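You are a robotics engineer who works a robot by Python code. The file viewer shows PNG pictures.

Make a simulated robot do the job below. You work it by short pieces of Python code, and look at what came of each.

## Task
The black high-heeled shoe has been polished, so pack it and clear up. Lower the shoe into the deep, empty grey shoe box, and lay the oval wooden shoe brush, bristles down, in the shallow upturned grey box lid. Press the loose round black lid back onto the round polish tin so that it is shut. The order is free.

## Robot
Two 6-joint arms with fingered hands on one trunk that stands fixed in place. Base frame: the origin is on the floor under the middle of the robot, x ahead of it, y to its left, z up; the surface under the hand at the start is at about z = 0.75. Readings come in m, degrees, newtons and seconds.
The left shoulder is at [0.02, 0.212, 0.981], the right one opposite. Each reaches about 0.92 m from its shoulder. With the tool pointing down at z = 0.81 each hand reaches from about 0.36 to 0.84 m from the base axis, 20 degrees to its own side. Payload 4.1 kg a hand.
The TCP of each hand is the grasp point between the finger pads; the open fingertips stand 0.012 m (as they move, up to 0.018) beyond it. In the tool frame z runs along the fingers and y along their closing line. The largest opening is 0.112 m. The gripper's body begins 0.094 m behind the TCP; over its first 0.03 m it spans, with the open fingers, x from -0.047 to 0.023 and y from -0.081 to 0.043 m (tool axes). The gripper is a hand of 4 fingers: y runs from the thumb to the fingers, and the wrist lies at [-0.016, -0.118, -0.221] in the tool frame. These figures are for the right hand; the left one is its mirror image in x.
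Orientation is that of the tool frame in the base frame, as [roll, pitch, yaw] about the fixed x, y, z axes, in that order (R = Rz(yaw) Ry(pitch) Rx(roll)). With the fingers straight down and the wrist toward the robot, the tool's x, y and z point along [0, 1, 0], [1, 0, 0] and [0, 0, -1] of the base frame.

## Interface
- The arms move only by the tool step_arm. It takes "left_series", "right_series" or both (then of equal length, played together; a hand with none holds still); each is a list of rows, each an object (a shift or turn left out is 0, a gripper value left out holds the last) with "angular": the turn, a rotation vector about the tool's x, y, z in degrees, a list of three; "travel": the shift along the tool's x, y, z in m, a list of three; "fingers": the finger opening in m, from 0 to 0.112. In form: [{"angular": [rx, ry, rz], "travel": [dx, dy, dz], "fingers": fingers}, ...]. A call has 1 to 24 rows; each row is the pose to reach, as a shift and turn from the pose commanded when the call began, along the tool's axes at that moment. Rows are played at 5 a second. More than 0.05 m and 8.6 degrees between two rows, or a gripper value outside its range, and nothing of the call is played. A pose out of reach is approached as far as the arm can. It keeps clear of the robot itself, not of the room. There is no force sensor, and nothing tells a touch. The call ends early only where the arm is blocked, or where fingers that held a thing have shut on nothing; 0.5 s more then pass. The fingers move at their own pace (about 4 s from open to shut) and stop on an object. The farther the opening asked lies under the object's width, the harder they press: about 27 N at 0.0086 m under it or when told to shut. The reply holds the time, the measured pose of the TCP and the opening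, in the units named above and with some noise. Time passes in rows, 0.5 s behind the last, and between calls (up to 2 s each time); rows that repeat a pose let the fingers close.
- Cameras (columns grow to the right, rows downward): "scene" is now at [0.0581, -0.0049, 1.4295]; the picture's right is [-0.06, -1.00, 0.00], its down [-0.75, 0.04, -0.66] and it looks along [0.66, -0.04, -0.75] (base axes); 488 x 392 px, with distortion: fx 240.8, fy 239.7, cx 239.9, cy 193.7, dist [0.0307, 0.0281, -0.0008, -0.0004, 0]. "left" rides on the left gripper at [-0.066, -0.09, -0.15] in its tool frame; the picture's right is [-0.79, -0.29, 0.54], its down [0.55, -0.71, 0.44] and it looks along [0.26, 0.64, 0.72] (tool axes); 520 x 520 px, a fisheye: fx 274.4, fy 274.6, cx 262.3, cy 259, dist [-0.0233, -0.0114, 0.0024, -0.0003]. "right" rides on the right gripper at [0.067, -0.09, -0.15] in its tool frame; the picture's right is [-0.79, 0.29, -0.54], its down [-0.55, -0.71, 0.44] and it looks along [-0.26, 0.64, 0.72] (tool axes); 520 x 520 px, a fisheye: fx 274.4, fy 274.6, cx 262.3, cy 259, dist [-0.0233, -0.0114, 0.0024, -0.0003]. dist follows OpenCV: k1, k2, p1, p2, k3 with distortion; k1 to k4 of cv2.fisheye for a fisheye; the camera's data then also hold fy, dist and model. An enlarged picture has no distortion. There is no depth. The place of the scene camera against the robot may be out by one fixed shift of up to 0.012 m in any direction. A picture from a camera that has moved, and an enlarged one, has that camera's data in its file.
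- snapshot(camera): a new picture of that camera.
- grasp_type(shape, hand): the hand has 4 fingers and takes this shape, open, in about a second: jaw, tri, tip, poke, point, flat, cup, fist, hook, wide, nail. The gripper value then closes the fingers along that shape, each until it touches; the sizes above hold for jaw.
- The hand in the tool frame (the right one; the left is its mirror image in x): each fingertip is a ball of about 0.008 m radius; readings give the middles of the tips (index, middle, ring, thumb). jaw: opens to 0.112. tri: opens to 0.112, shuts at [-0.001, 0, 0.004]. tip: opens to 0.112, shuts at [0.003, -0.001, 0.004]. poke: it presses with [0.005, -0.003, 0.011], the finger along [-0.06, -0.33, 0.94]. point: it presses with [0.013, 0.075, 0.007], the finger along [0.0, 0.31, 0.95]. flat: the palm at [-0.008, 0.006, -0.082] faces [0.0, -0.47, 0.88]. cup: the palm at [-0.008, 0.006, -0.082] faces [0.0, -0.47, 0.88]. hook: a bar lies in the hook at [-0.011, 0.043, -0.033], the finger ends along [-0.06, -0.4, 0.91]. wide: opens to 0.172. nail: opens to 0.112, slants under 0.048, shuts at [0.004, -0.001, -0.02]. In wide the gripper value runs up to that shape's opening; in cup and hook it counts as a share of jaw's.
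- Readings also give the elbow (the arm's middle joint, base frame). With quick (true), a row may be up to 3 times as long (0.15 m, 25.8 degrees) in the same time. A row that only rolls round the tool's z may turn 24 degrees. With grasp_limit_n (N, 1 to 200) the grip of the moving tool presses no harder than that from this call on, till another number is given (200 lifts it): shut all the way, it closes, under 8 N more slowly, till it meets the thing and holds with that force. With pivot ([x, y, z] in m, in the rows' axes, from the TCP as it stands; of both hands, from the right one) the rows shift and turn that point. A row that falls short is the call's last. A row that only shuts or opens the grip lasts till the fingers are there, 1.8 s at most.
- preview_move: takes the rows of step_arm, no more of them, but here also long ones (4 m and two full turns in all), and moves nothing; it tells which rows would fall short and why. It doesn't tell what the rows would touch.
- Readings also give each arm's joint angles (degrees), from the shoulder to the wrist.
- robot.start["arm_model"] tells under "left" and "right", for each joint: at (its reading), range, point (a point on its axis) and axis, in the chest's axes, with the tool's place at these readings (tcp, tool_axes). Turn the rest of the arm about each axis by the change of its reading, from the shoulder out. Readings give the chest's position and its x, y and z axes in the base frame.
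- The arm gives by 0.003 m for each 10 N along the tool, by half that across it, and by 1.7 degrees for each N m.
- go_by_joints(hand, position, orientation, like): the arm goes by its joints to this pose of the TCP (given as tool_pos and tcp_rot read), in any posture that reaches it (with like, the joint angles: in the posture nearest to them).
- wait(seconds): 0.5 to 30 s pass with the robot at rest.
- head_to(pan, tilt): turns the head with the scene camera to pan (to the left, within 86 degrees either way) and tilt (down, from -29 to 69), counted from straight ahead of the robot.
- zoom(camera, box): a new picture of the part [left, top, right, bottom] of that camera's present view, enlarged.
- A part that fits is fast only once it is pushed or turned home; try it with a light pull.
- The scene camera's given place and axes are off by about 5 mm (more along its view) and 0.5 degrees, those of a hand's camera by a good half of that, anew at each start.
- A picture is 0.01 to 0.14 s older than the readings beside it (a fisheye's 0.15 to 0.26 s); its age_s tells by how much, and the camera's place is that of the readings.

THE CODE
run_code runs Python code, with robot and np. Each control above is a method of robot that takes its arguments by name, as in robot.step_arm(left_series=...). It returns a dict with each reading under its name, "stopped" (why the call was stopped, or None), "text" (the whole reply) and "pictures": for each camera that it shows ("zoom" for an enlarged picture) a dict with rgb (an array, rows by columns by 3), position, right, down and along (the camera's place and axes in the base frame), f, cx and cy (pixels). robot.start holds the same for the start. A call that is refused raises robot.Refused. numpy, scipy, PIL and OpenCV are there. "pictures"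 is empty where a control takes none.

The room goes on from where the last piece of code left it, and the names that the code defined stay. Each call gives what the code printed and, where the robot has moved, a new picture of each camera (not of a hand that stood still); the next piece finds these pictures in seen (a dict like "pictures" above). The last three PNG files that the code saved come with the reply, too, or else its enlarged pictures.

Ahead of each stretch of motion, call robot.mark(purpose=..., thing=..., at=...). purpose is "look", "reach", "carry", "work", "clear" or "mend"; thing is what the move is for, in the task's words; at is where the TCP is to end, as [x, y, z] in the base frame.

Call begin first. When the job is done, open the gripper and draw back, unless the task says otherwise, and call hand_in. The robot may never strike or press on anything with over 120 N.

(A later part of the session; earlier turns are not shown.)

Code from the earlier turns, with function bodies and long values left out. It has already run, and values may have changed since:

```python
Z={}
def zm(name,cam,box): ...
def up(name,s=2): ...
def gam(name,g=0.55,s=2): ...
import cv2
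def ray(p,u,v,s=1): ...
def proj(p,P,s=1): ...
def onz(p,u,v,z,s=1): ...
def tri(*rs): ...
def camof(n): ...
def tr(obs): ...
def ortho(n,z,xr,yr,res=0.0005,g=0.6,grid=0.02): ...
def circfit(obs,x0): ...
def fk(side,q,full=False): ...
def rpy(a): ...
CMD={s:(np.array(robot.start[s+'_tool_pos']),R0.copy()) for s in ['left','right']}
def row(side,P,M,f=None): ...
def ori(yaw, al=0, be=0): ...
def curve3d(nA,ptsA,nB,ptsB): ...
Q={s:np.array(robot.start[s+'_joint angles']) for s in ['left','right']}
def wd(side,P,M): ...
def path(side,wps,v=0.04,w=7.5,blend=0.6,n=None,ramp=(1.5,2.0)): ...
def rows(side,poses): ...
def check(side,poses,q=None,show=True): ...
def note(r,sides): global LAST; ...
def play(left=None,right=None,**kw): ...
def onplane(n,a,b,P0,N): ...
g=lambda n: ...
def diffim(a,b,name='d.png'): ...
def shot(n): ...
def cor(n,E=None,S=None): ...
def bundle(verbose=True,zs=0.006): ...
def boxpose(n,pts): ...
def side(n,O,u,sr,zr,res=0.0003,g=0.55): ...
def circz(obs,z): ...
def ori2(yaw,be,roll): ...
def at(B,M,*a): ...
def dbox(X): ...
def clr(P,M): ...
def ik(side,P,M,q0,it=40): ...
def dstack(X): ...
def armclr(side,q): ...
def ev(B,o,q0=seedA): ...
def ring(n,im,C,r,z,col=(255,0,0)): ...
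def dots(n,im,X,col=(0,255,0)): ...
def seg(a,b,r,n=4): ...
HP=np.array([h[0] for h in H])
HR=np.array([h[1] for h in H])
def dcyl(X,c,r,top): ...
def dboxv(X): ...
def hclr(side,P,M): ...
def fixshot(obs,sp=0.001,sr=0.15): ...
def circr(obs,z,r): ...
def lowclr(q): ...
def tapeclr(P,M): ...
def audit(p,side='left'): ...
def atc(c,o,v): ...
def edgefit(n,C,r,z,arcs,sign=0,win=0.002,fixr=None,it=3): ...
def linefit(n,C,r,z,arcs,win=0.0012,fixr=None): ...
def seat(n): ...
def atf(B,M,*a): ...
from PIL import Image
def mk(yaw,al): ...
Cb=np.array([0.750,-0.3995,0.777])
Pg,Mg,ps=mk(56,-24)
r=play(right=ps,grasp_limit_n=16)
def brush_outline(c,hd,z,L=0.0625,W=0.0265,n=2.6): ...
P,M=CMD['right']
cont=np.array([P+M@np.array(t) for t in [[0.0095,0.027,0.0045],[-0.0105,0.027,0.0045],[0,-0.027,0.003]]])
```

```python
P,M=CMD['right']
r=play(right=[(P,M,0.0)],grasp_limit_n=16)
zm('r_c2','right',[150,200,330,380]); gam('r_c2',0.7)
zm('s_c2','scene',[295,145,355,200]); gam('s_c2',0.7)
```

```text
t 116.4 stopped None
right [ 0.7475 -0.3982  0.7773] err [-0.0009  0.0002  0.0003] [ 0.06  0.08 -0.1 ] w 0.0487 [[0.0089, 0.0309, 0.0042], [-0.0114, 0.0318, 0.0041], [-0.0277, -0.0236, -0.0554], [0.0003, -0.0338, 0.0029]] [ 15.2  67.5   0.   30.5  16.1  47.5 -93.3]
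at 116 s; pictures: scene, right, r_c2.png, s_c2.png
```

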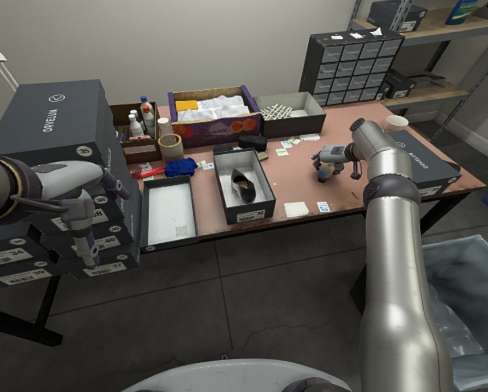

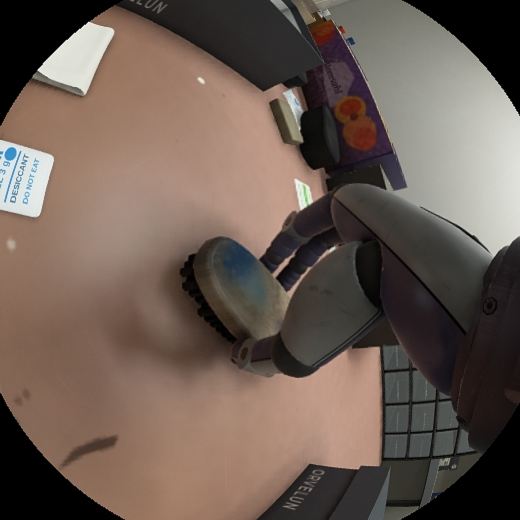

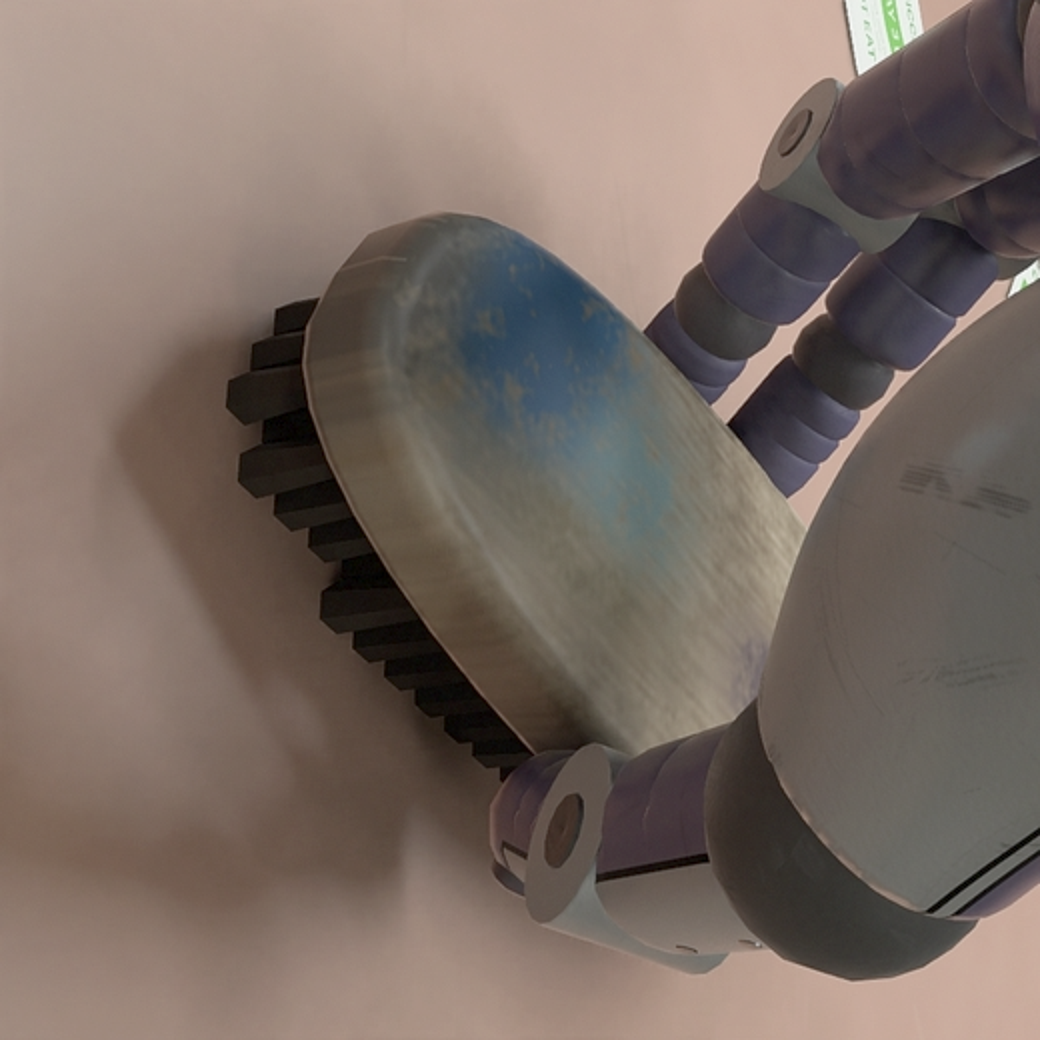

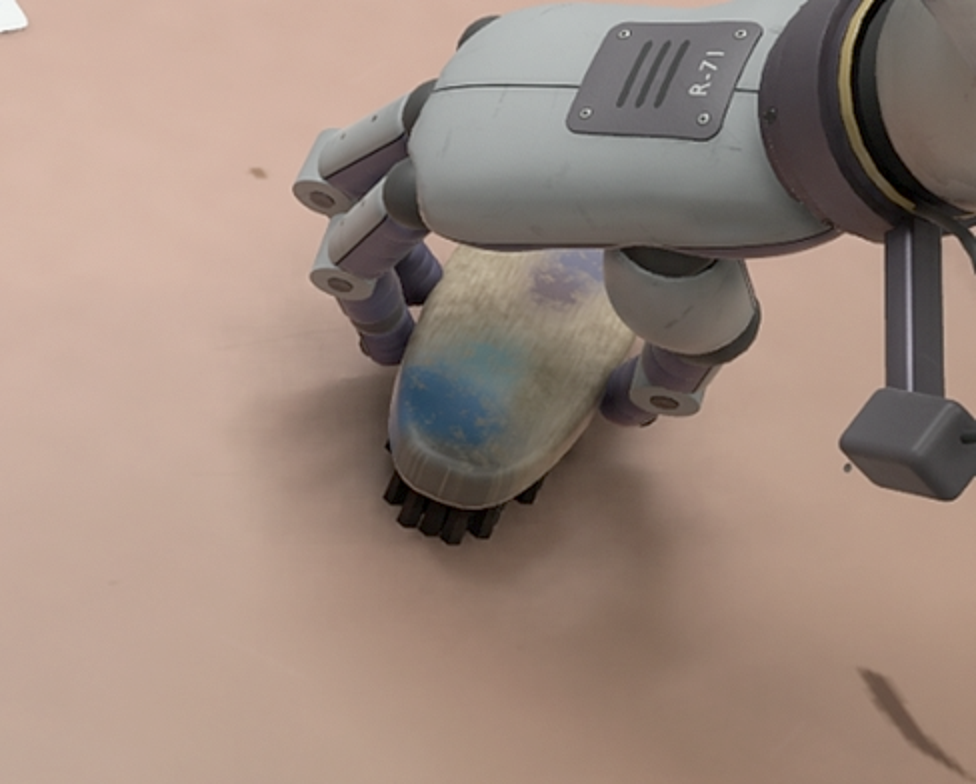

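```python
print(np.round(HP,3), np.round(HR,3))
zm('s_lid','scene',[125,165,215,260]); 
im=ortho('s_lid',0.783,(0.40,0.76),(0.05,0.36),0.0005,grid=0.05); Image.fromarray(im).save('o2.png')
P0,M0=CMD['right']
sv=dict(CMD)
for yawp in [85,95,100]:
  for Pp in [np.array([0.585,0.195,0.7795])]:
    Mp=ori(yawp,-24,0)
    CMD['right']=(P0+[-0.002,0.001,0.035],M0)
    ps=path('right',[(np.array([0.725,-0.33,0.90]),ori(60,-24,0)),(np.array([0.69,-0.17,0.925]),ori(72,-24,0)),(np.array([0.645,0.06,0.925]),ori(yawp-8,-24,0)),(Pp+[0.004,-0.01,0.10],Mp),(Pp+[0,0,0.03],Mp,None,0.025),(Pp,Mp,None,0.012)],blend=0.8)
    CMD.update(sv)
    q=Q['right'].copy(); print('yaw',yawp,len(ps))
    for P,M,f in ps:
        q,e=ik('right',P,M,q)
        H=P+HP@M.T
        dh=min(dstack(h)-r_ for h,r_ in zip(H,HR))
        dheel=min(np.linalg.norm(h-[0.55,-0.075,0.882])-r_ for h,r_ in zip(H,HR))
        if yawp==95 or P is ps[-1][0]: print(P.round(3),q.round(0),'%.4f sv %.3f'%(e,ik.sv),'arm %.3f hand %.3f heel %.3f'%(armclr('right',q),dh,dheel),fk('right',q,True)[2][3].round(2))
```

```text
[[ 0.01   0.033 -0.079]
 [ 0.01   0.038 -0.065]
 [ 0.011  0.044 -0.052]
 [ 0.011  0.049 -0.038]
 [ 0.011  0.049 -0.038]
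 [ 0.011  0.052 -0.024]
 [ 0.011  0.055 -0.009]
 [ 0.011  0.058  0.005]
 [-0.011  0.036 -0.08 ]
 [-0.011  0.047 -0.068]
 [-0.011  0.058 -0.057]
 [-0.011  0.069 -0.045]
 [-0.011  0.069 -0.045]
 [-0.011  0.066 -0.029]
 [-0.01   0.062 -0.012]
 [-0.01   0.059  0.004]
 [-0.035  0.033 -0.085]
 [-0.035  0.044 -0.073]
 [-0.034  0.054 -0.06 ]
 [-0.034  0.065 -0.048]
 [-0.034  0.065 -0.048]
 [-0.034  0.063 -0.032]
 [-0.033  0.061 -0.016]
 [-0.033  0.059  0.   ]
 [ 0.    -0.025 -0.088]
 [ 0.    -0.033 -0.075]
 [ 0.    -0.042 -0.063]
 [ 0.    -0.05  -0.05 ]
 [ 0.    -0.05  -0.05 ]
 [ 0.    -0.054 -0.04 ]
 [ 0.    -0.058 -0.03 ]
 [ 0.    -0.062 -0.02 ]
 [ 0.    -0.062 -0.02 ]
 [ 0.    -0.061 -0.012]
 [ 0.    -0.061 -0.005]
 [ 0.    -0.06   0.003]
 [ 0.009  0.026 -0.088]
 [ 0.006  0.004 -0.099]
 [ 0.003 -0.018 -0.111]
 [-0.001 -0.04  -0.122]
 [-0.013  0.026 -0.088]
 [-0.013  0.004 -0.099]
 [-0.014 -0.018 -0.111]
 [-0.014 -0.04  -0.122]
 [-0.035  0.026 -0.088]
 [-0.032  0.004 -0.099]
 [-0.03  -0.018 -0.111]
 [-0.027 -0.04  -0.122]
 [-0.016 -0.056 -0.139]
 [-0.016 -0.076 -0.166]
 [ 0.07  -0.098 -0.159]] [0.01  0.01  0.01  0.01  0.008 0.008 0.008 0.008 0.01  0.01  0.01  0.01
 0.008 0.008 0.008 0.008 0.01  0.01  0.01  0.01  0.008 0.008 0.008 0.008
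 0.016 0.016 0.016 0.016 0.011 0.011 0.011 0.011 0.009 0.009 0.009 0.009
 0.017 0.017 0.017 0.017 0.017 0.017 0.017 0.017 0.017 0.017 0.017 0.017
 0.036 0.036 0.02 ]
yaw 85 24
[0.585 0.195 0.78 ] [-37.  67.   0.  76.   2.   8. -62.] 0.0000 sv 0.021 arm 0.067 hand 0.001 heel 0.172 [ 0.31 -0.05  1.16]
yaw 95 24
[ 0.744 -0.39   0.822] [ 13.  62.   0.  35.  15.  48. -91.] 0.0000 sv 0.040 arm 0.513 hand 0.617 heel 0.302 [ 0.36 -0.34  1.09]
[ 0.737 -0.368  0.85 ] [ 11.  57.   0.  42.  14.  46. -90.] 0.0000 sv 0.049 arm 0.512 hand 0.594 heel 0.283 [ 0.35 -0.33  1.12]
[ 0.73  -0.343  0.878] [  8.  53.   0.  47.  13.  45. -89.] 0.0000 sv 0.055 arm 0.510 hand 0.567 heel 0.264 [ 0.34 -0.32  1.15]
[ 0.722 -0.313  0.898] [  5.  50.   0.  52.  13.  44. -88.] 0.0000 sv 0.061 arm 0.508 hand 0.535 heel 0.243 [ 0.33 -0.31  1.17]
[ 0.714 -0.277  0.908] [  2.  48.   0.  57.  12.  42. -87.] 0.0000 sv 0.066 arm 0.503 hand 0.497 heel 0.216 [ 0.32 -0.3   1.19]
[ 0.706 -0.241  0.914] [ -1.  46.   0.  61.  12.  41. -87.] 0.0000 sv 0.071 arm 0.480 hand 0.458 heel 0.187 [ 0.31 -0.29  1.2 ]
[ 0.697 -0.203  0.919] [ -4.  45.   0.  64.  12.  39. -87.] 0.0000 sv 0.074 arm 0.446 hand 0.418 heel 0.162 [ 0.31 -0.27  1.21]
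[ 0.689 -0.165  0.923] [ -7.  45.   0.  66.  12.  38. -86.] 0.0000 sv 0.076 arm 0.413 hand 0.378 heel 0.142 [ 0.31 -0.26  1.22]
[ 0.682 -0.127  0.925] [-11.  45.   0.  68.  12.  37. -85.] 0.0000 sv 0.078 arm 0.379 hand 0.338 heel 0.130 [ 0.3  -0.24  1.22]
[ 0.674 -0.088  0.925] [-14.  46.   0.  69.  12.  36. -84.] 0.0000 sv 0.078 arm 0.345 hand 0.298 heel 0.125 [ 0.3  -0.23  1.22]
[ 0.666 -0.05   0.925] [-17.  47.   0.  70.  11.  35. -83.] 0.0000 sv 0.078 arm 0.310 hand 0.259 heel 0.109 [ 0.3  -0.21  1.22]
[ 0.659 -0.011  0.925] [-21.  48.   0.  69.  11.  35. -82.] 0.0000 sv 0.077 arm 0.276 hand 0.219 heel 0.100 [ 0.3  -0.19  1.22]
[0.651 0.027 0.924] [-24.  50.   0.  68.  11.  35. -81.] 0.0000 sv 0.077 arm 0.242 hand 0.180 heel 0.103 [ 0.3  -0.17  1.22]
[0.641 0.064 0.92 ] [-27.  52.   0.  67.  11.  34. -80.] 0.0000 sv 0.076 arm 0.208 hand 0.141 heel 0.113 [ 0.3  -0.15  1.22]
[0.627 0.099 0.91 ] [-29.  54.   0.  67.  12.  33. -80.] 0.0000 sv 0.077 arm 0.175 hand 0.103 heel 0.128 [ 0.3  -0.13  1.21]
[0.612 0.133 0.898] [-32.  56.   0.  67.  12.  31. -80.] 0.0000 sv 0.074 arm 0.142 hand 0.066 heel 0.149 [ 0.3  -0.11  1.21]
[0.599 0.163 0.885] [-34.  58.   0.  67.  13.  30. -80.] 0.0000 sv 0.072 arm 0.113 hand 0.034 heel 0.172 [ 0.3  -0.09  1.2 ]
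[0.59  0.182 0.866] [-36.  61.   0.  67.  14.  28. -81.] 0.0000 sv 0.068 arm 0.095 hand 0.014 heel 0.177 [ 0.3  -0.08  1.19]
[0.587 0.19  0.845] [-36.  63.   0.  67.  16.  26. -83.] 0.0000 sv 0.064 arm 0.088 hand 0.006 heel 0.173 [ 0.3  -0.07  1.18]
[0.586 0.193 0.822] [-35.  65.   0.  68.  17.  24. -85.] 0.0000 sv 0.059 arm 0.084 hand 0.003 heel 0.169 [ 0.31 -0.06  1.17]
[0.585 0.195 0.805] [-35.  66.   0.  68.  19.  22. -87.] 0.0000 sv 0.056 arm 0.083 hand 0.001 heel 0.166 [ 0.31 -0.06  1.16]
[0.585 0.195 0.791] [-34.  67.   0.  68.  20.  21. -89.] 0.0000 sv 0.054 arm 0.083 hand 0.000 heel 0.164 [ 0.31 -0.06  1.15]
[0.585 0.195 0.783] [-34.  68.   0.  67.  21.  21. -90.] 0.0000 sv 0.052 arm 0.084 hand 0.000 heel 0.163 [ 0.32 -0.06  1.15]
[0.585 0.195 0.78 ] [-34.  69.   0.  67.  21.  21. -91.] 0.0000 sv 0.052 arm 0.084 hand 0.000 heel 0.162 [ 0.32 -0.06  1.15]
yaw 100 24
[0.585 0.195 0.78 ] [-33.  69.   0.  64.  25.  26. -98.] 0.0000 sv 0.061 arm 0.093 hand 0.001 heel 0.149 [ 0.32 -0.06  1.14]
at 116 s; pictures: s_lid.png, o2.png
```

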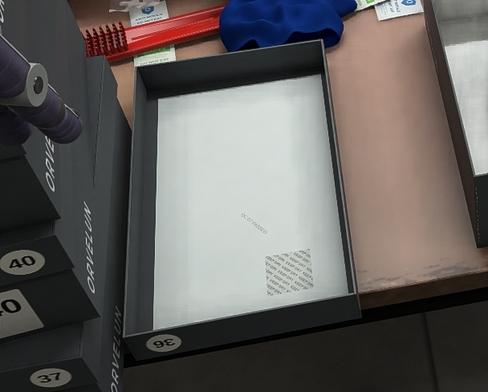

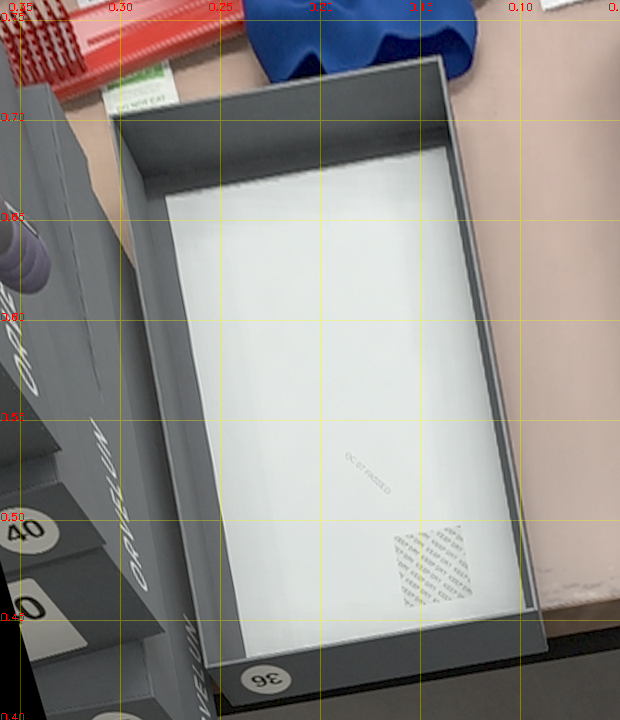

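```python
Pp=np.array([0.606,0.1855,0.7795]); Mp=ori(100,-24,0)
robot.mark(purpose='carry',thing='oval wooden shoe brush',at=Pp.round(3).tolist())
P0,M0=CMD['right']
ps=path('right',[(P0+[-0.001,0.001,0.015],M0,None,0.010),(P0+[-0.005,0.010,0.042],M0,None,0.02)],blend=0.6)
r=play(right=ps)
zm('r_c3','right',[150,200,330,380]); gam('r_c3',0.7)
zm('s_c3','scene',[295,138,355,193]); gam('s_c3',0.7)
```

```text
t 117.9 stopped None
right [ 0.7432 -0.3863  0.8183] err [-0.0002  0.0021 -0.0007] [ 0.06  0.08 -0.1 ] w 0.0483 [[0.0089, 0.0309, 0.0042], [-0.0114, 0.0318, 0.0041], [-0.0264, -0.0251, -0.062], [0.0003, -0.0338, 0.0029]] [ 13.2  61.6   0.   37.   14.7  46.3 -90.9]
at 118 s; pictures: scene, right, r_c3.png, s_c3.png
```

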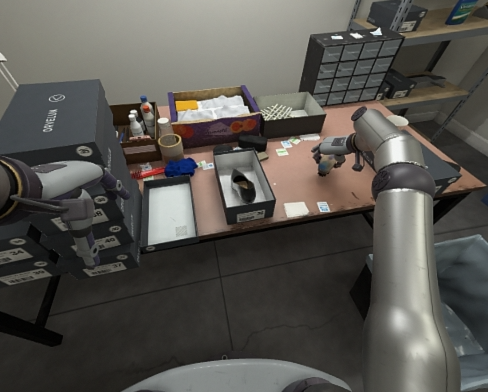

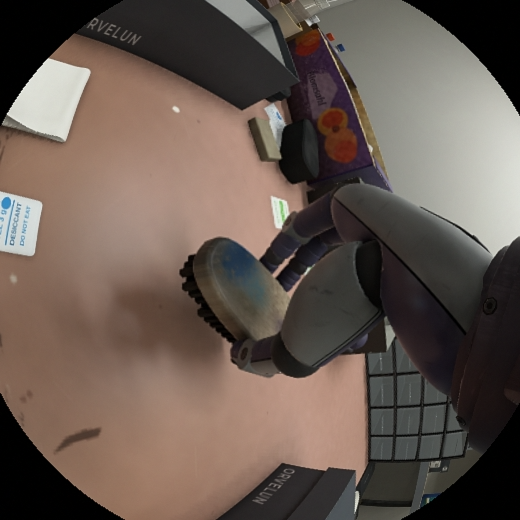

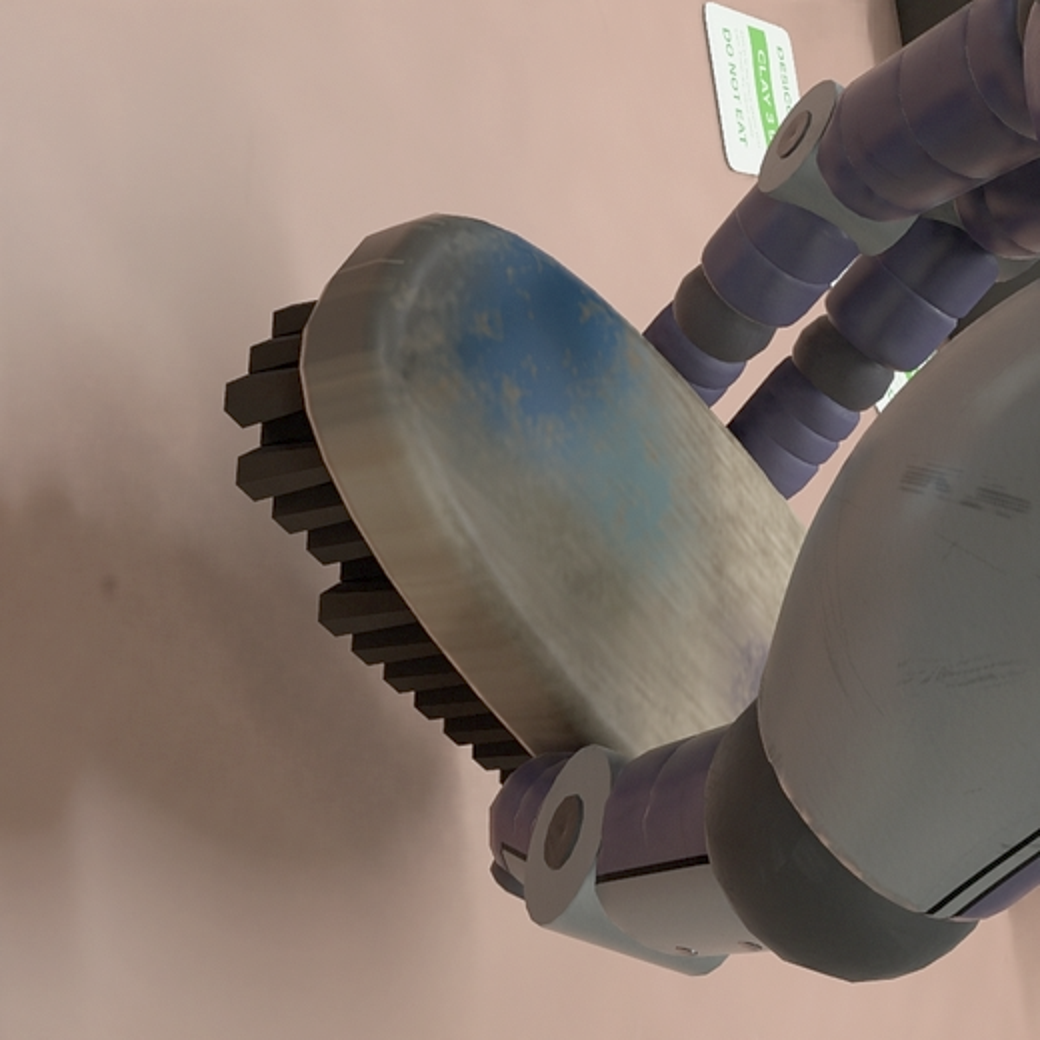

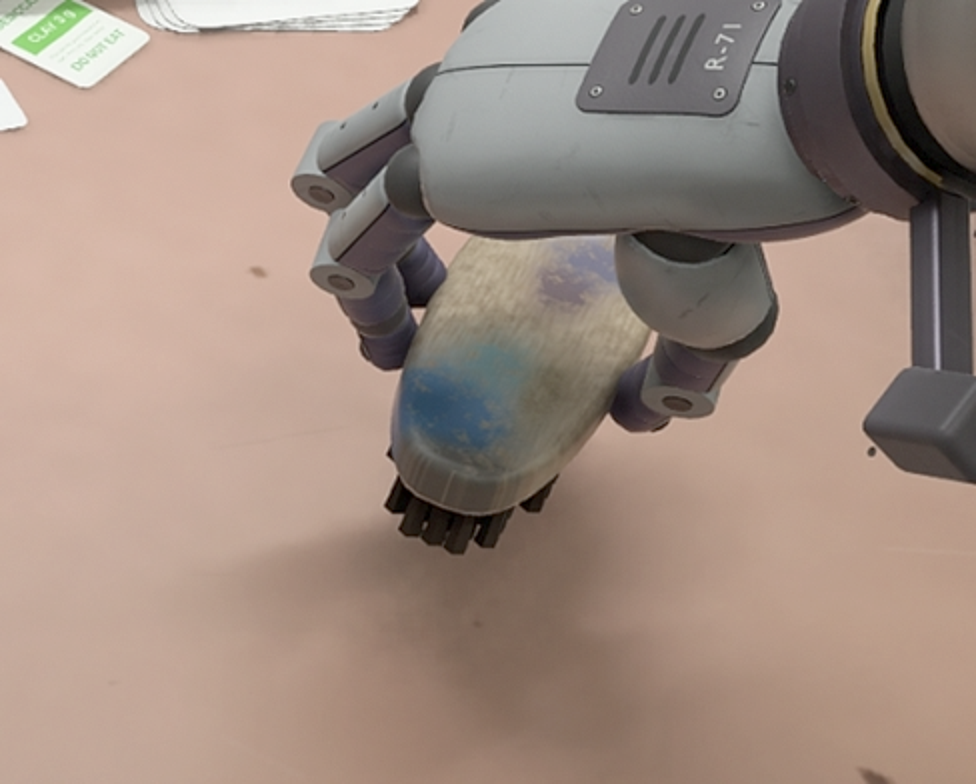

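```python
ps=path('right',[(np.array([0.728,-0.325,0.898]),ori(60,-24,0)),(np.array([0.70,-0.18,0.922]),ori(72,-24,0)),(np.array([0.652,0.065,0.922]),ori(92,-24,0)),(Pp+[0.006,-0.018,0.098],Mp),(Pp+[0,0,0.045],Mp,None,0.025)],blend=0.8)
q=Q['right'].copy(); ok=True
for P,M,f in ps:
    q,e=ik('right',P,M,q); H=P+HP@M.T
    dh=min(dstack(h)-r_ for h,r_ in zip(H,HR)); da=armclr('right',q)
    ok&=(dh>0.008 and da>0.04 and e<1e-3)
    print(P.round(3),f,q.round(0),'arm %.3f hand %.3f'%(da,dh))
if ok:
    r=play(right=ps)
    zm('r_c4','right',[80,130,400,450]); gam('r_c4',0.7)
    zm('s_c4','scene',[125,150,215,250]); gam('s_c4',0.7)
```

```text
[ 0.741 -0.38   0.829] 0.0 [ 12.  60.   0.  39.  15.  46. -91.] arm 0.513 hand 0.608
[ 0.736 -0.358  0.856] 0.0 [ 10.  56.   0.  44.  14.  45. -89.] arm 0.511 hand 0.584
[ 0.73  -0.332  0.883] 0.0 [  7.  53.   0.  48.  13.  45. -88.] arm 0.508 hand 0.556
[ 0.723 -0.3    0.899] 0.0 [  4.  50.   0.  52.  12.  44. -87.] arm 0.504 hand 0.522
[ 0.716 -0.263  0.908] 0.0 [  1.  48.   0.  56.  12.  43. -87.] arm 0.495 hand 0.483
[ 0.709 -0.227  0.914] 0.0 [ -2.  47.   0.  59.  12.  42. -87.] arm 0.470 hand 0.444
[ 0.702 -0.189  0.919] 0.0 [ -5.  47.   0.  62.  13.  41. -87.] arm 0.437 hand 0.404
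[ 0.694 -0.15   0.922] 0.0 [ -8.  47.   0.  64.  13.  40. -87.] arm 0.405 hand 0.364
[ 0.687 -0.112  0.922] 0.0 [-11.  47.   0.  65.  13.  39. -87.] arm 0.372 hand 0.324
[ 0.679 -0.074  0.922] 0.0 [-14.  48.   0.  65.  13.  39. -87.] arm 0.340 hand 0.284
[ 0.672 -0.035  0.922] 0.0 [-18.  50.   0.  64.  14.  39. -87.] arm 0.307 hand 0.244
[0.664 0.002 0.922] 0.0 [-20.  51.   0.  63.  14.  40. -87.] arm 0.275 hand 0.206
[0.656 0.04  0.92 ] 0.0 [-23.  54.   0.  61.  14.  41. -87.] arm 0.242 hand 0.167
[0.646 0.076 0.914] 0.0 [-26.  56.   0.  60.  15.  41. -87.] arm 0.209 hand 0.128
[0.634 0.111 0.902] 0.0 [-28.  58.   0.  59.  16.  40. -88.] arm 0.178 hand 0.092
[0.622 0.142 0.887] 0.0 [-31.  61.   0.  58.  17.  39. -89.] arm 0.148 hand 0.059
[0.613 0.165 0.868] 0.0 [-32.  63.   0.  58.  18.  38. -90.] arm 0.127 hand 0.035
[0.609 0.177 0.847] 0.0 [-32.  65.   0.  58.  19.  36. -91.] arm 0.115 hand 0.022
[0.607 0.184 0.83 ] 0.0 [-33.  67.   0.  58.  20.  34. -92.] arm 0.108 hand 0.016
[0.606 0.186 0.824] 0.0 [-33.  67.   0.  58.  20.  33. -93.] arm 0.106 hand 0.014
t 122.4 stopped None
right [0.6059 0.1844 0.8255] err [-0.0001 -0.0011  0.001 ] [ 0.27  0.05 -0.28] w 0.0483 [[0.0089, 0.0309, 0.0042], [-0.0114, 0.0318, 0.0041], [-0.0264, -0.0251, -0.062], [0.0003, -0.0338, 0.0029]] [-32.3  67.2   0.   58.7  20.6  33.1 -93.1]
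at 122 s; pictures: scene, right, r_c4.png, s_c4.png
```

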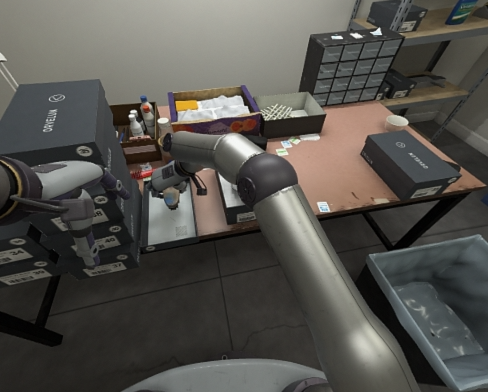

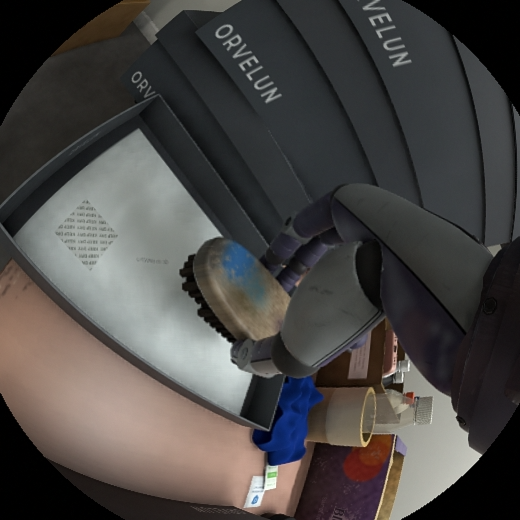

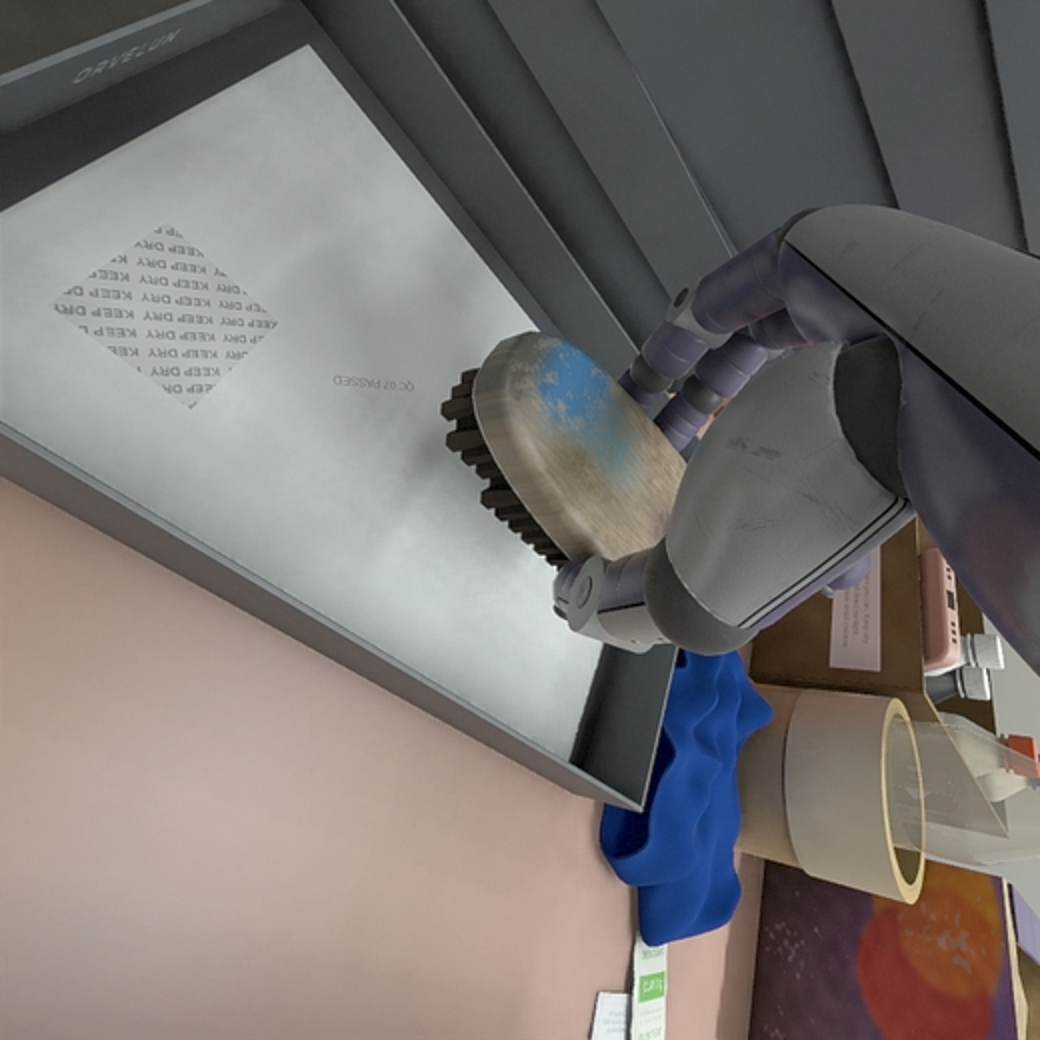

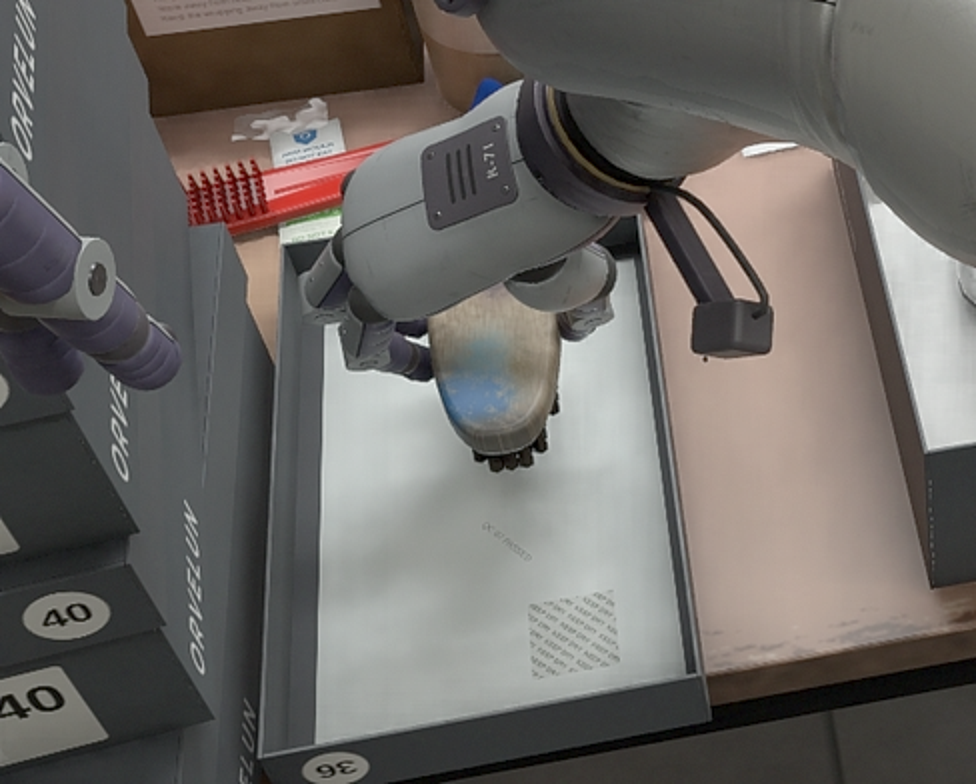

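```python
def tri2(a,ua,b,ub):
    o1,d1=ray(cor(a),*ua,2);o2,d2=ray(cor(b),*ub,2)
    t=np.linalg.lstsq(np.stack([d1,-d2],1),o2-o1,rcond=None)[0]
    A=o1+d1*t[0];B=o2+d2*t[1]; return ((A+B)/2).round(4),round(np.linalg.norm(A-B),4)
for ua,ub in [((281,324),(527,604)),((192,409),(613,589)),((50,305),(619,665)),((167,224),(531,679)),((410,387),(485,525)),((336,380),(529,558))]:
    print(tri2('r_c4',ua,'s_c4',ub))
print(onz(cor('r_c4'),642,809,0.783,2),onz(cor('r_c4'),0,428,0.783,2),onz(cor('r_c4'),392,0,0.783,2),onz(cor('r_c4'),620,340,0.783,2))
```

```text
(array([0.5137, 0.1722, 0.7501]), np.float64(0.0011))
(array([0.5193, 0.1362, 0.7511]), np.float64(0.001))
(array([0.4821, 0.1304, 0.7495]), np.float64(0.0012))
(array([0.4762, 0.1656, 0.7503]), np.float64(0.0019))
(array([0.5565, 0.196 , 0.7495]), np.float64(0.0013))
(array([0.5374, 0.1743, 0.7504]), np.float64(0.001))
[0.731  0.1395 0.783 ] [0.5001 0.0986 0.783 ] [0.4443 0.2598 0.783 ] [0.5985 0.2796 0.783 ]
at 122 s; pictures: none, as the robot has not moved
```

```python
Pp=np.array([0.606,0.1855,0.7788])
ps=path('right',[(Pp+[0,0,0.012],Mp,None,0.022),(Pp,Mp,None,0.009)],blend=0.5)
r=play(right=ps)
zm('r_c5','right',[150,200,330,380]); gam('r_c5',0.7)
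zm('s_c5','scene',[135,170,205,240]); gam('s_c5',0.7)
```

```text
t 123.8 stopped None
right [0.6054 0.1877 0.7806] err [-0.0006  0.0022  0.0018] [ 0.29 -0.05 -0.28] w 0.0483 [[0.0089, 0.0309, 0.0042], [-0.0114, 0.0318, 0.0041], [-0.0269, -0.0254, -0.0631], [0.0003, -0.0338, 0.0029]] [-31.2  71.2   0.   58.3  23.5  30.1 -97.4]
at 124 s; pictures: scene, right, r_c5.png, s_c5.png
```

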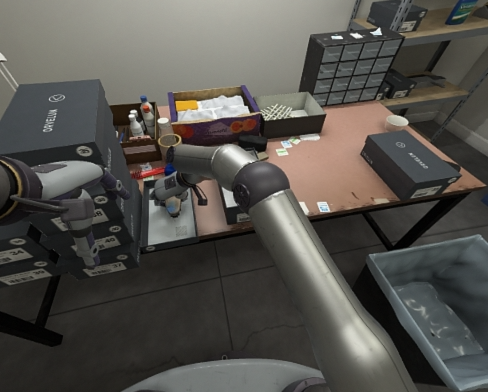

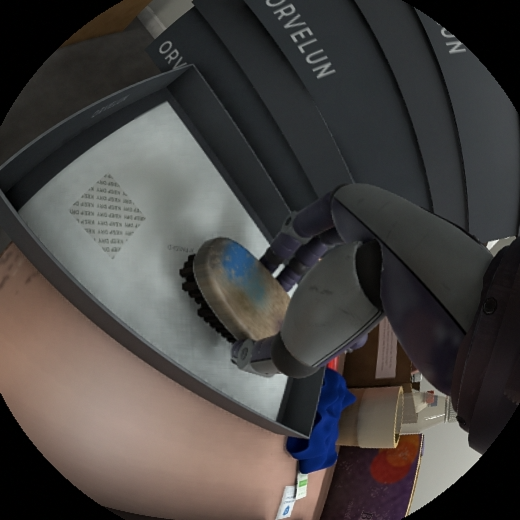

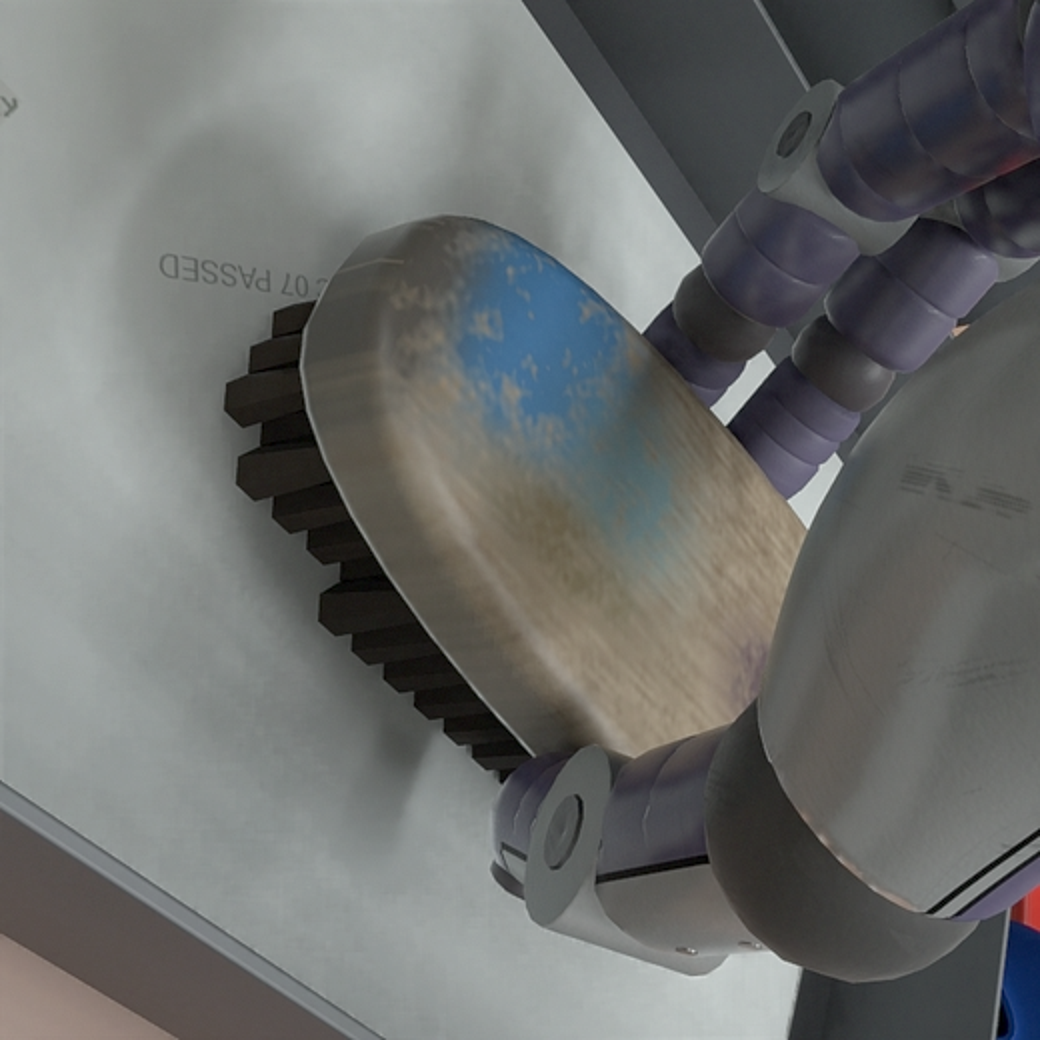

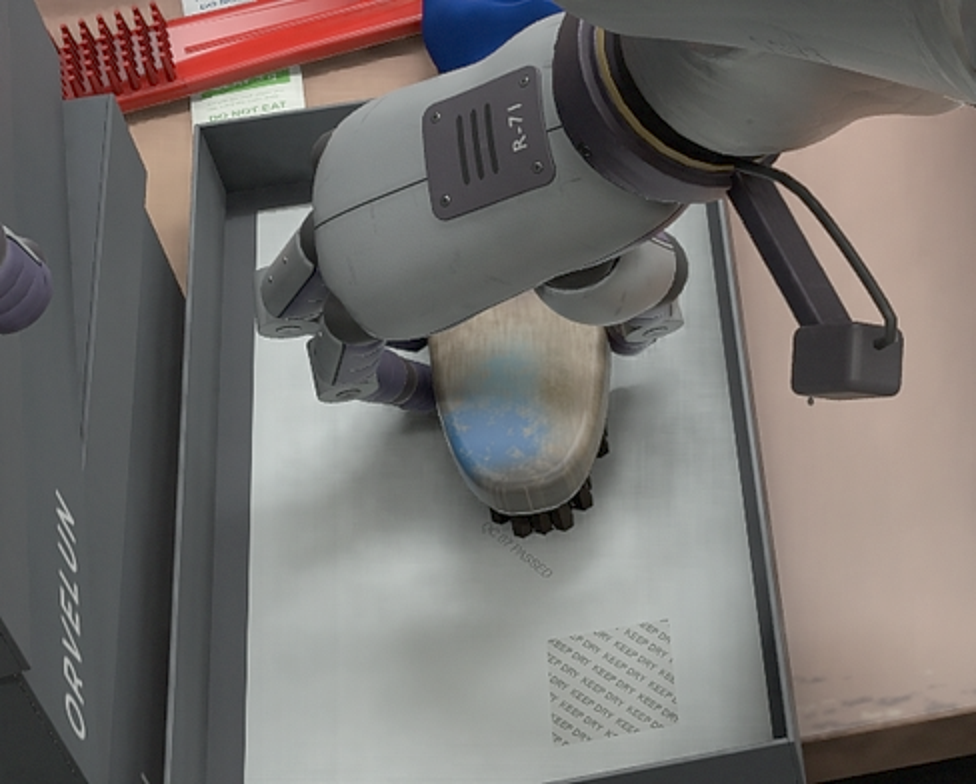

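```python
Pe=np.array([0.52,-0.20,1.01]); Me=ori(45,-8,0)
robot.mark(purpose='clear',thing='oval wooden shoe brush',at=Pe.tolist())
r=play(right=[(Pp,Mp,0.074)])
ps=path('right',[(Pp+[0,0,0.04],Mp,None,0.022),(Pp+[-0.005,-0.03,0.14],ori(96,-23,0)),(np.array([0.57,0.02,0.99]),ori(77,-17,0)),(Pe,Me)],blend=0.8)
ps=[(P,M,0.074 if P[1]>0.12 else 0.112) for P,M,f in ps]
q=Q['right'].copy(); ok=r['right_gripper_width']>0.066
for P,M,f in ps:
    q,e=ik('right',P,M,q); H=P+HP@M.T
    dh=min(dstack(h)-r_ for h,r_ in zip(H,HR)); da=armclr('right',q)
    dheel=min(np.linalg.norm(h-[0.55,-0.075,0.882])-r_ for h,r_ in zip(H,HR))
    ok&=(dh>0.008 and da>0.04 and e<1e-3 and dheel>0.05 and abs(ik.sv)>0.03)
    print(P.round(3),f,q.round(0),'arm %.3f hand %.3f heel %.3f sv %.3f'%(da,dh,dheel,ik.sv))
if ok:
    r=play(right=ps)
    zm('s_f1','scene',[125,125,295,261]); gam('s_f1',0.7)
    zm('s_f2','scene',[195,125,255,173]); gam('s_f2',0.5)
```

```text
t 125.5 stopped None
right [0.6053 0.1878 0.7809] err [-0.0007  0.0023  0.0021] [ 0.29 -0.05 -0.28] w 0.0749 [[0.0103, 0.0452, 0.0055], [-0.0112, 0.0436, 0.0039], [-0.0277, -0.0224, -0.0463], [-0.0001, -0.0467, 0.003]] [-31.2  71.2   0.   58.3  23.5  30.1 -97.4]
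[0.606 0.185 0.786] 0.074 [-31.  71.   0.  59.  23.  30. -97.] arm 0.108 hand 0.014 heel 0.133 sv 0.066
[0.606 0.184 0.808] 0.074 [-32.  69.   0.  59.  21.  32. -94.] arm 0.108 hand 0.015 heel 0.137 sv 0.068
[0.605 0.179 0.837] 0.074 [-33.  66.   0.  60.  19.  33. -91.] arm 0.111 hand 0.020 heel 0.145 sv 0.070
[0.603 0.169 0.872] 0.074 [-33.  62.   0.  61.  17.  35. -87.] arm 0.118 hand 0.029 heel 0.159 sv 0.072
[0.6   0.153 0.905] 0.074 [-33.  57.   0.  63.  14.  36. -82.] arm 0.128 hand 0.044 heel 0.167 sv 0.074
[0.595 0.128 0.931] 0.074 [-33.  53.   0.  68.  12.  36. -78.] arm 0.148 hand 0.071 heel 0.149 sv 0.078
[0.587 0.096 0.95 ] 0.112 [-32.  47.   0.  73.   9.  35. -72.] arm 0.175 hand 0.102 heel 0.124 sv 0.078
[0.58  0.062 0.968] 0.112 [-31.  42.   0.  78.   7.  34. -66.] arm 0.204 hand 0.135 heel 0.106 sv 0.075
[0.572 0.027 0.983] 0.112 [-30.  37.   0.  83.   4.  34. -61.] arm 0.234 hand 0.168 heel 0.098 sv 0.072
[ 0.563 -0.01   0.992] 0.112 [-28.  33.   0.  88.   2.  33. -56.] arm 0.265 hand 0.205 heel 0.098 sv 0.068
[ 0.555 -0.047  0.996] 0.112 [-25.  29.   0.  92.  -0.  32. -51.] arm 0.297 hand 0.243 heel 0.106 sv 0.064
[ 0.546 -0.086  1.   ] 0.112 [-23.  25.   0.  96.  -2.  31. -46.] arm 0.328 hand 0.283 heel 0.113 sv 0.061
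[ 0.537 -0.124  1.003] 0.112 [-20.  21.   0.  99.  -4.  31. -42.] arm 0.360 hand 0.321 heel 0.107 sv 0.059
[ 0.529 -0.162  1.007] 0.112 [-16.  18.   0. 101.  -5.  31. -39.] arm 0.391 hand 0.358 heel 0.116 sv 0.058
[ 0.522 -0.191  1.009] 0.112 [-14.  16.   0. 102.  -6.  32. -37.] arm 0.415 hand 0.388 heel 0.130 sv 0.059
[ 0.52 -0.2   1.01] 0.112 [-13.  15.   0. 102.  -6.  32. -36.] arm 0.423 hand 0.397 heel 0.136 sv 0.059
t 129.2 stopped None
right [ 0.5218 -0.1987  1.01  ] err [0.0018 0.0013 0.    ] [ 0.07 -0.07 -0.09] w 0.1057 [[0.012, 0.063, 0.0033], [-0.0098, 0.0627, 0.0035], [-0.0275, -0.022, -0.0453], [0.0006, -0.0642, 0.001]] [-12.7  15.5   0.  102.1  -6.1  32.1 -36.2]
at 130 s; pictures: scene, right, s_f1.png, s_f2.png
```

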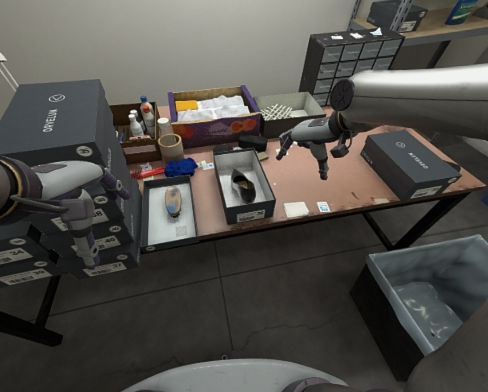

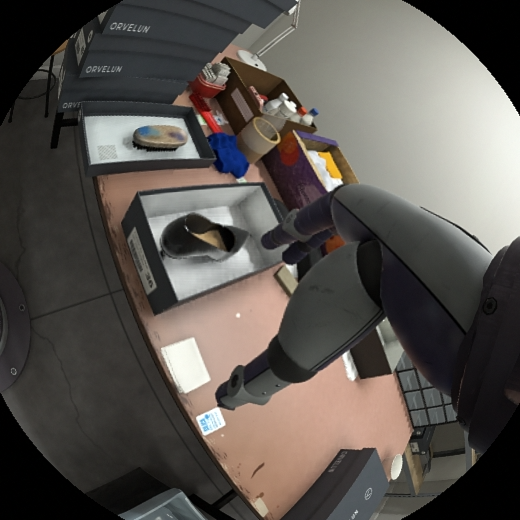

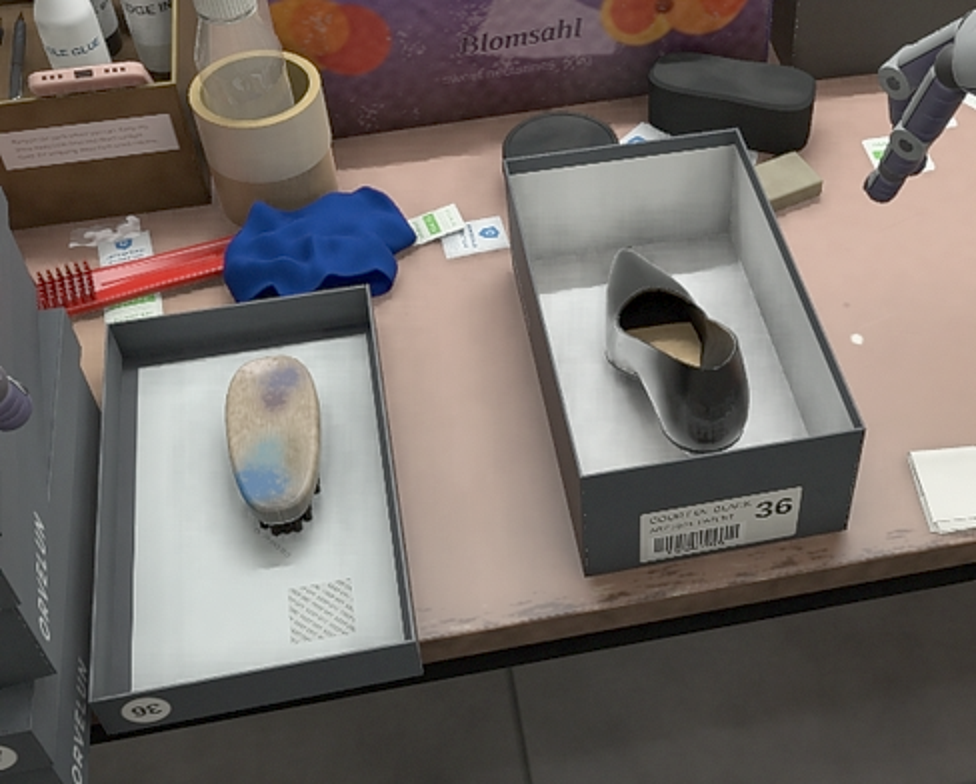

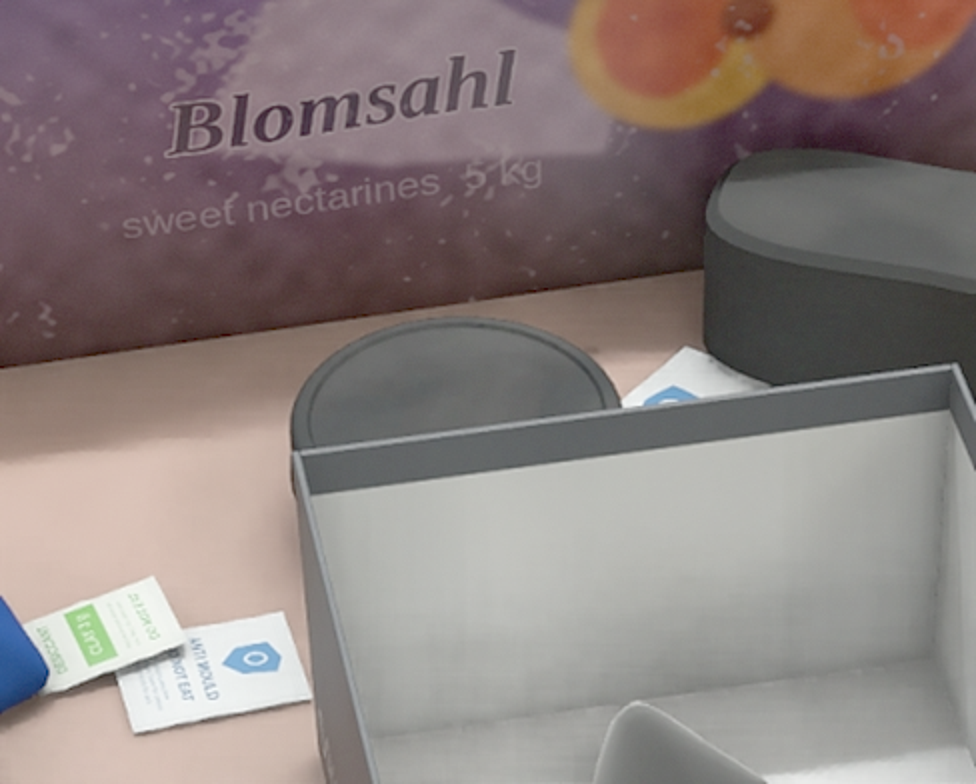

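```python
a=robot.start['pictures']['scene']['rgb']; b=robot.snapshot(camera='scene')['pictures']['scene']['rgb']
crop=lambda x: cv2.resize(x[70:270,80:470],None,fx=3,fy=3,interpolation=cv2.INTER_CUBIC)
Image.fromarray(np.vstack([crop(a),crop(b)])).save('cmp.png')
zm('r_f1','right',[70,85,305,320]); gam('r_f1',0.7)
p=robot.snapshot(camera='left')['pictures']['left']
u=proj(p,np.array([0.878,0.010,0.765]))[0]; print(u)
zm('l_f1','left',[int(u[0]-43),int(u[1]-43),int(u[0]+43),int(u[1]+43)]); gam('l_f1',0.55)
```

```text
[314.2473 146.3407]
at 133 s; pictures: cmp.png, r_f1.png, l_f1.png
```

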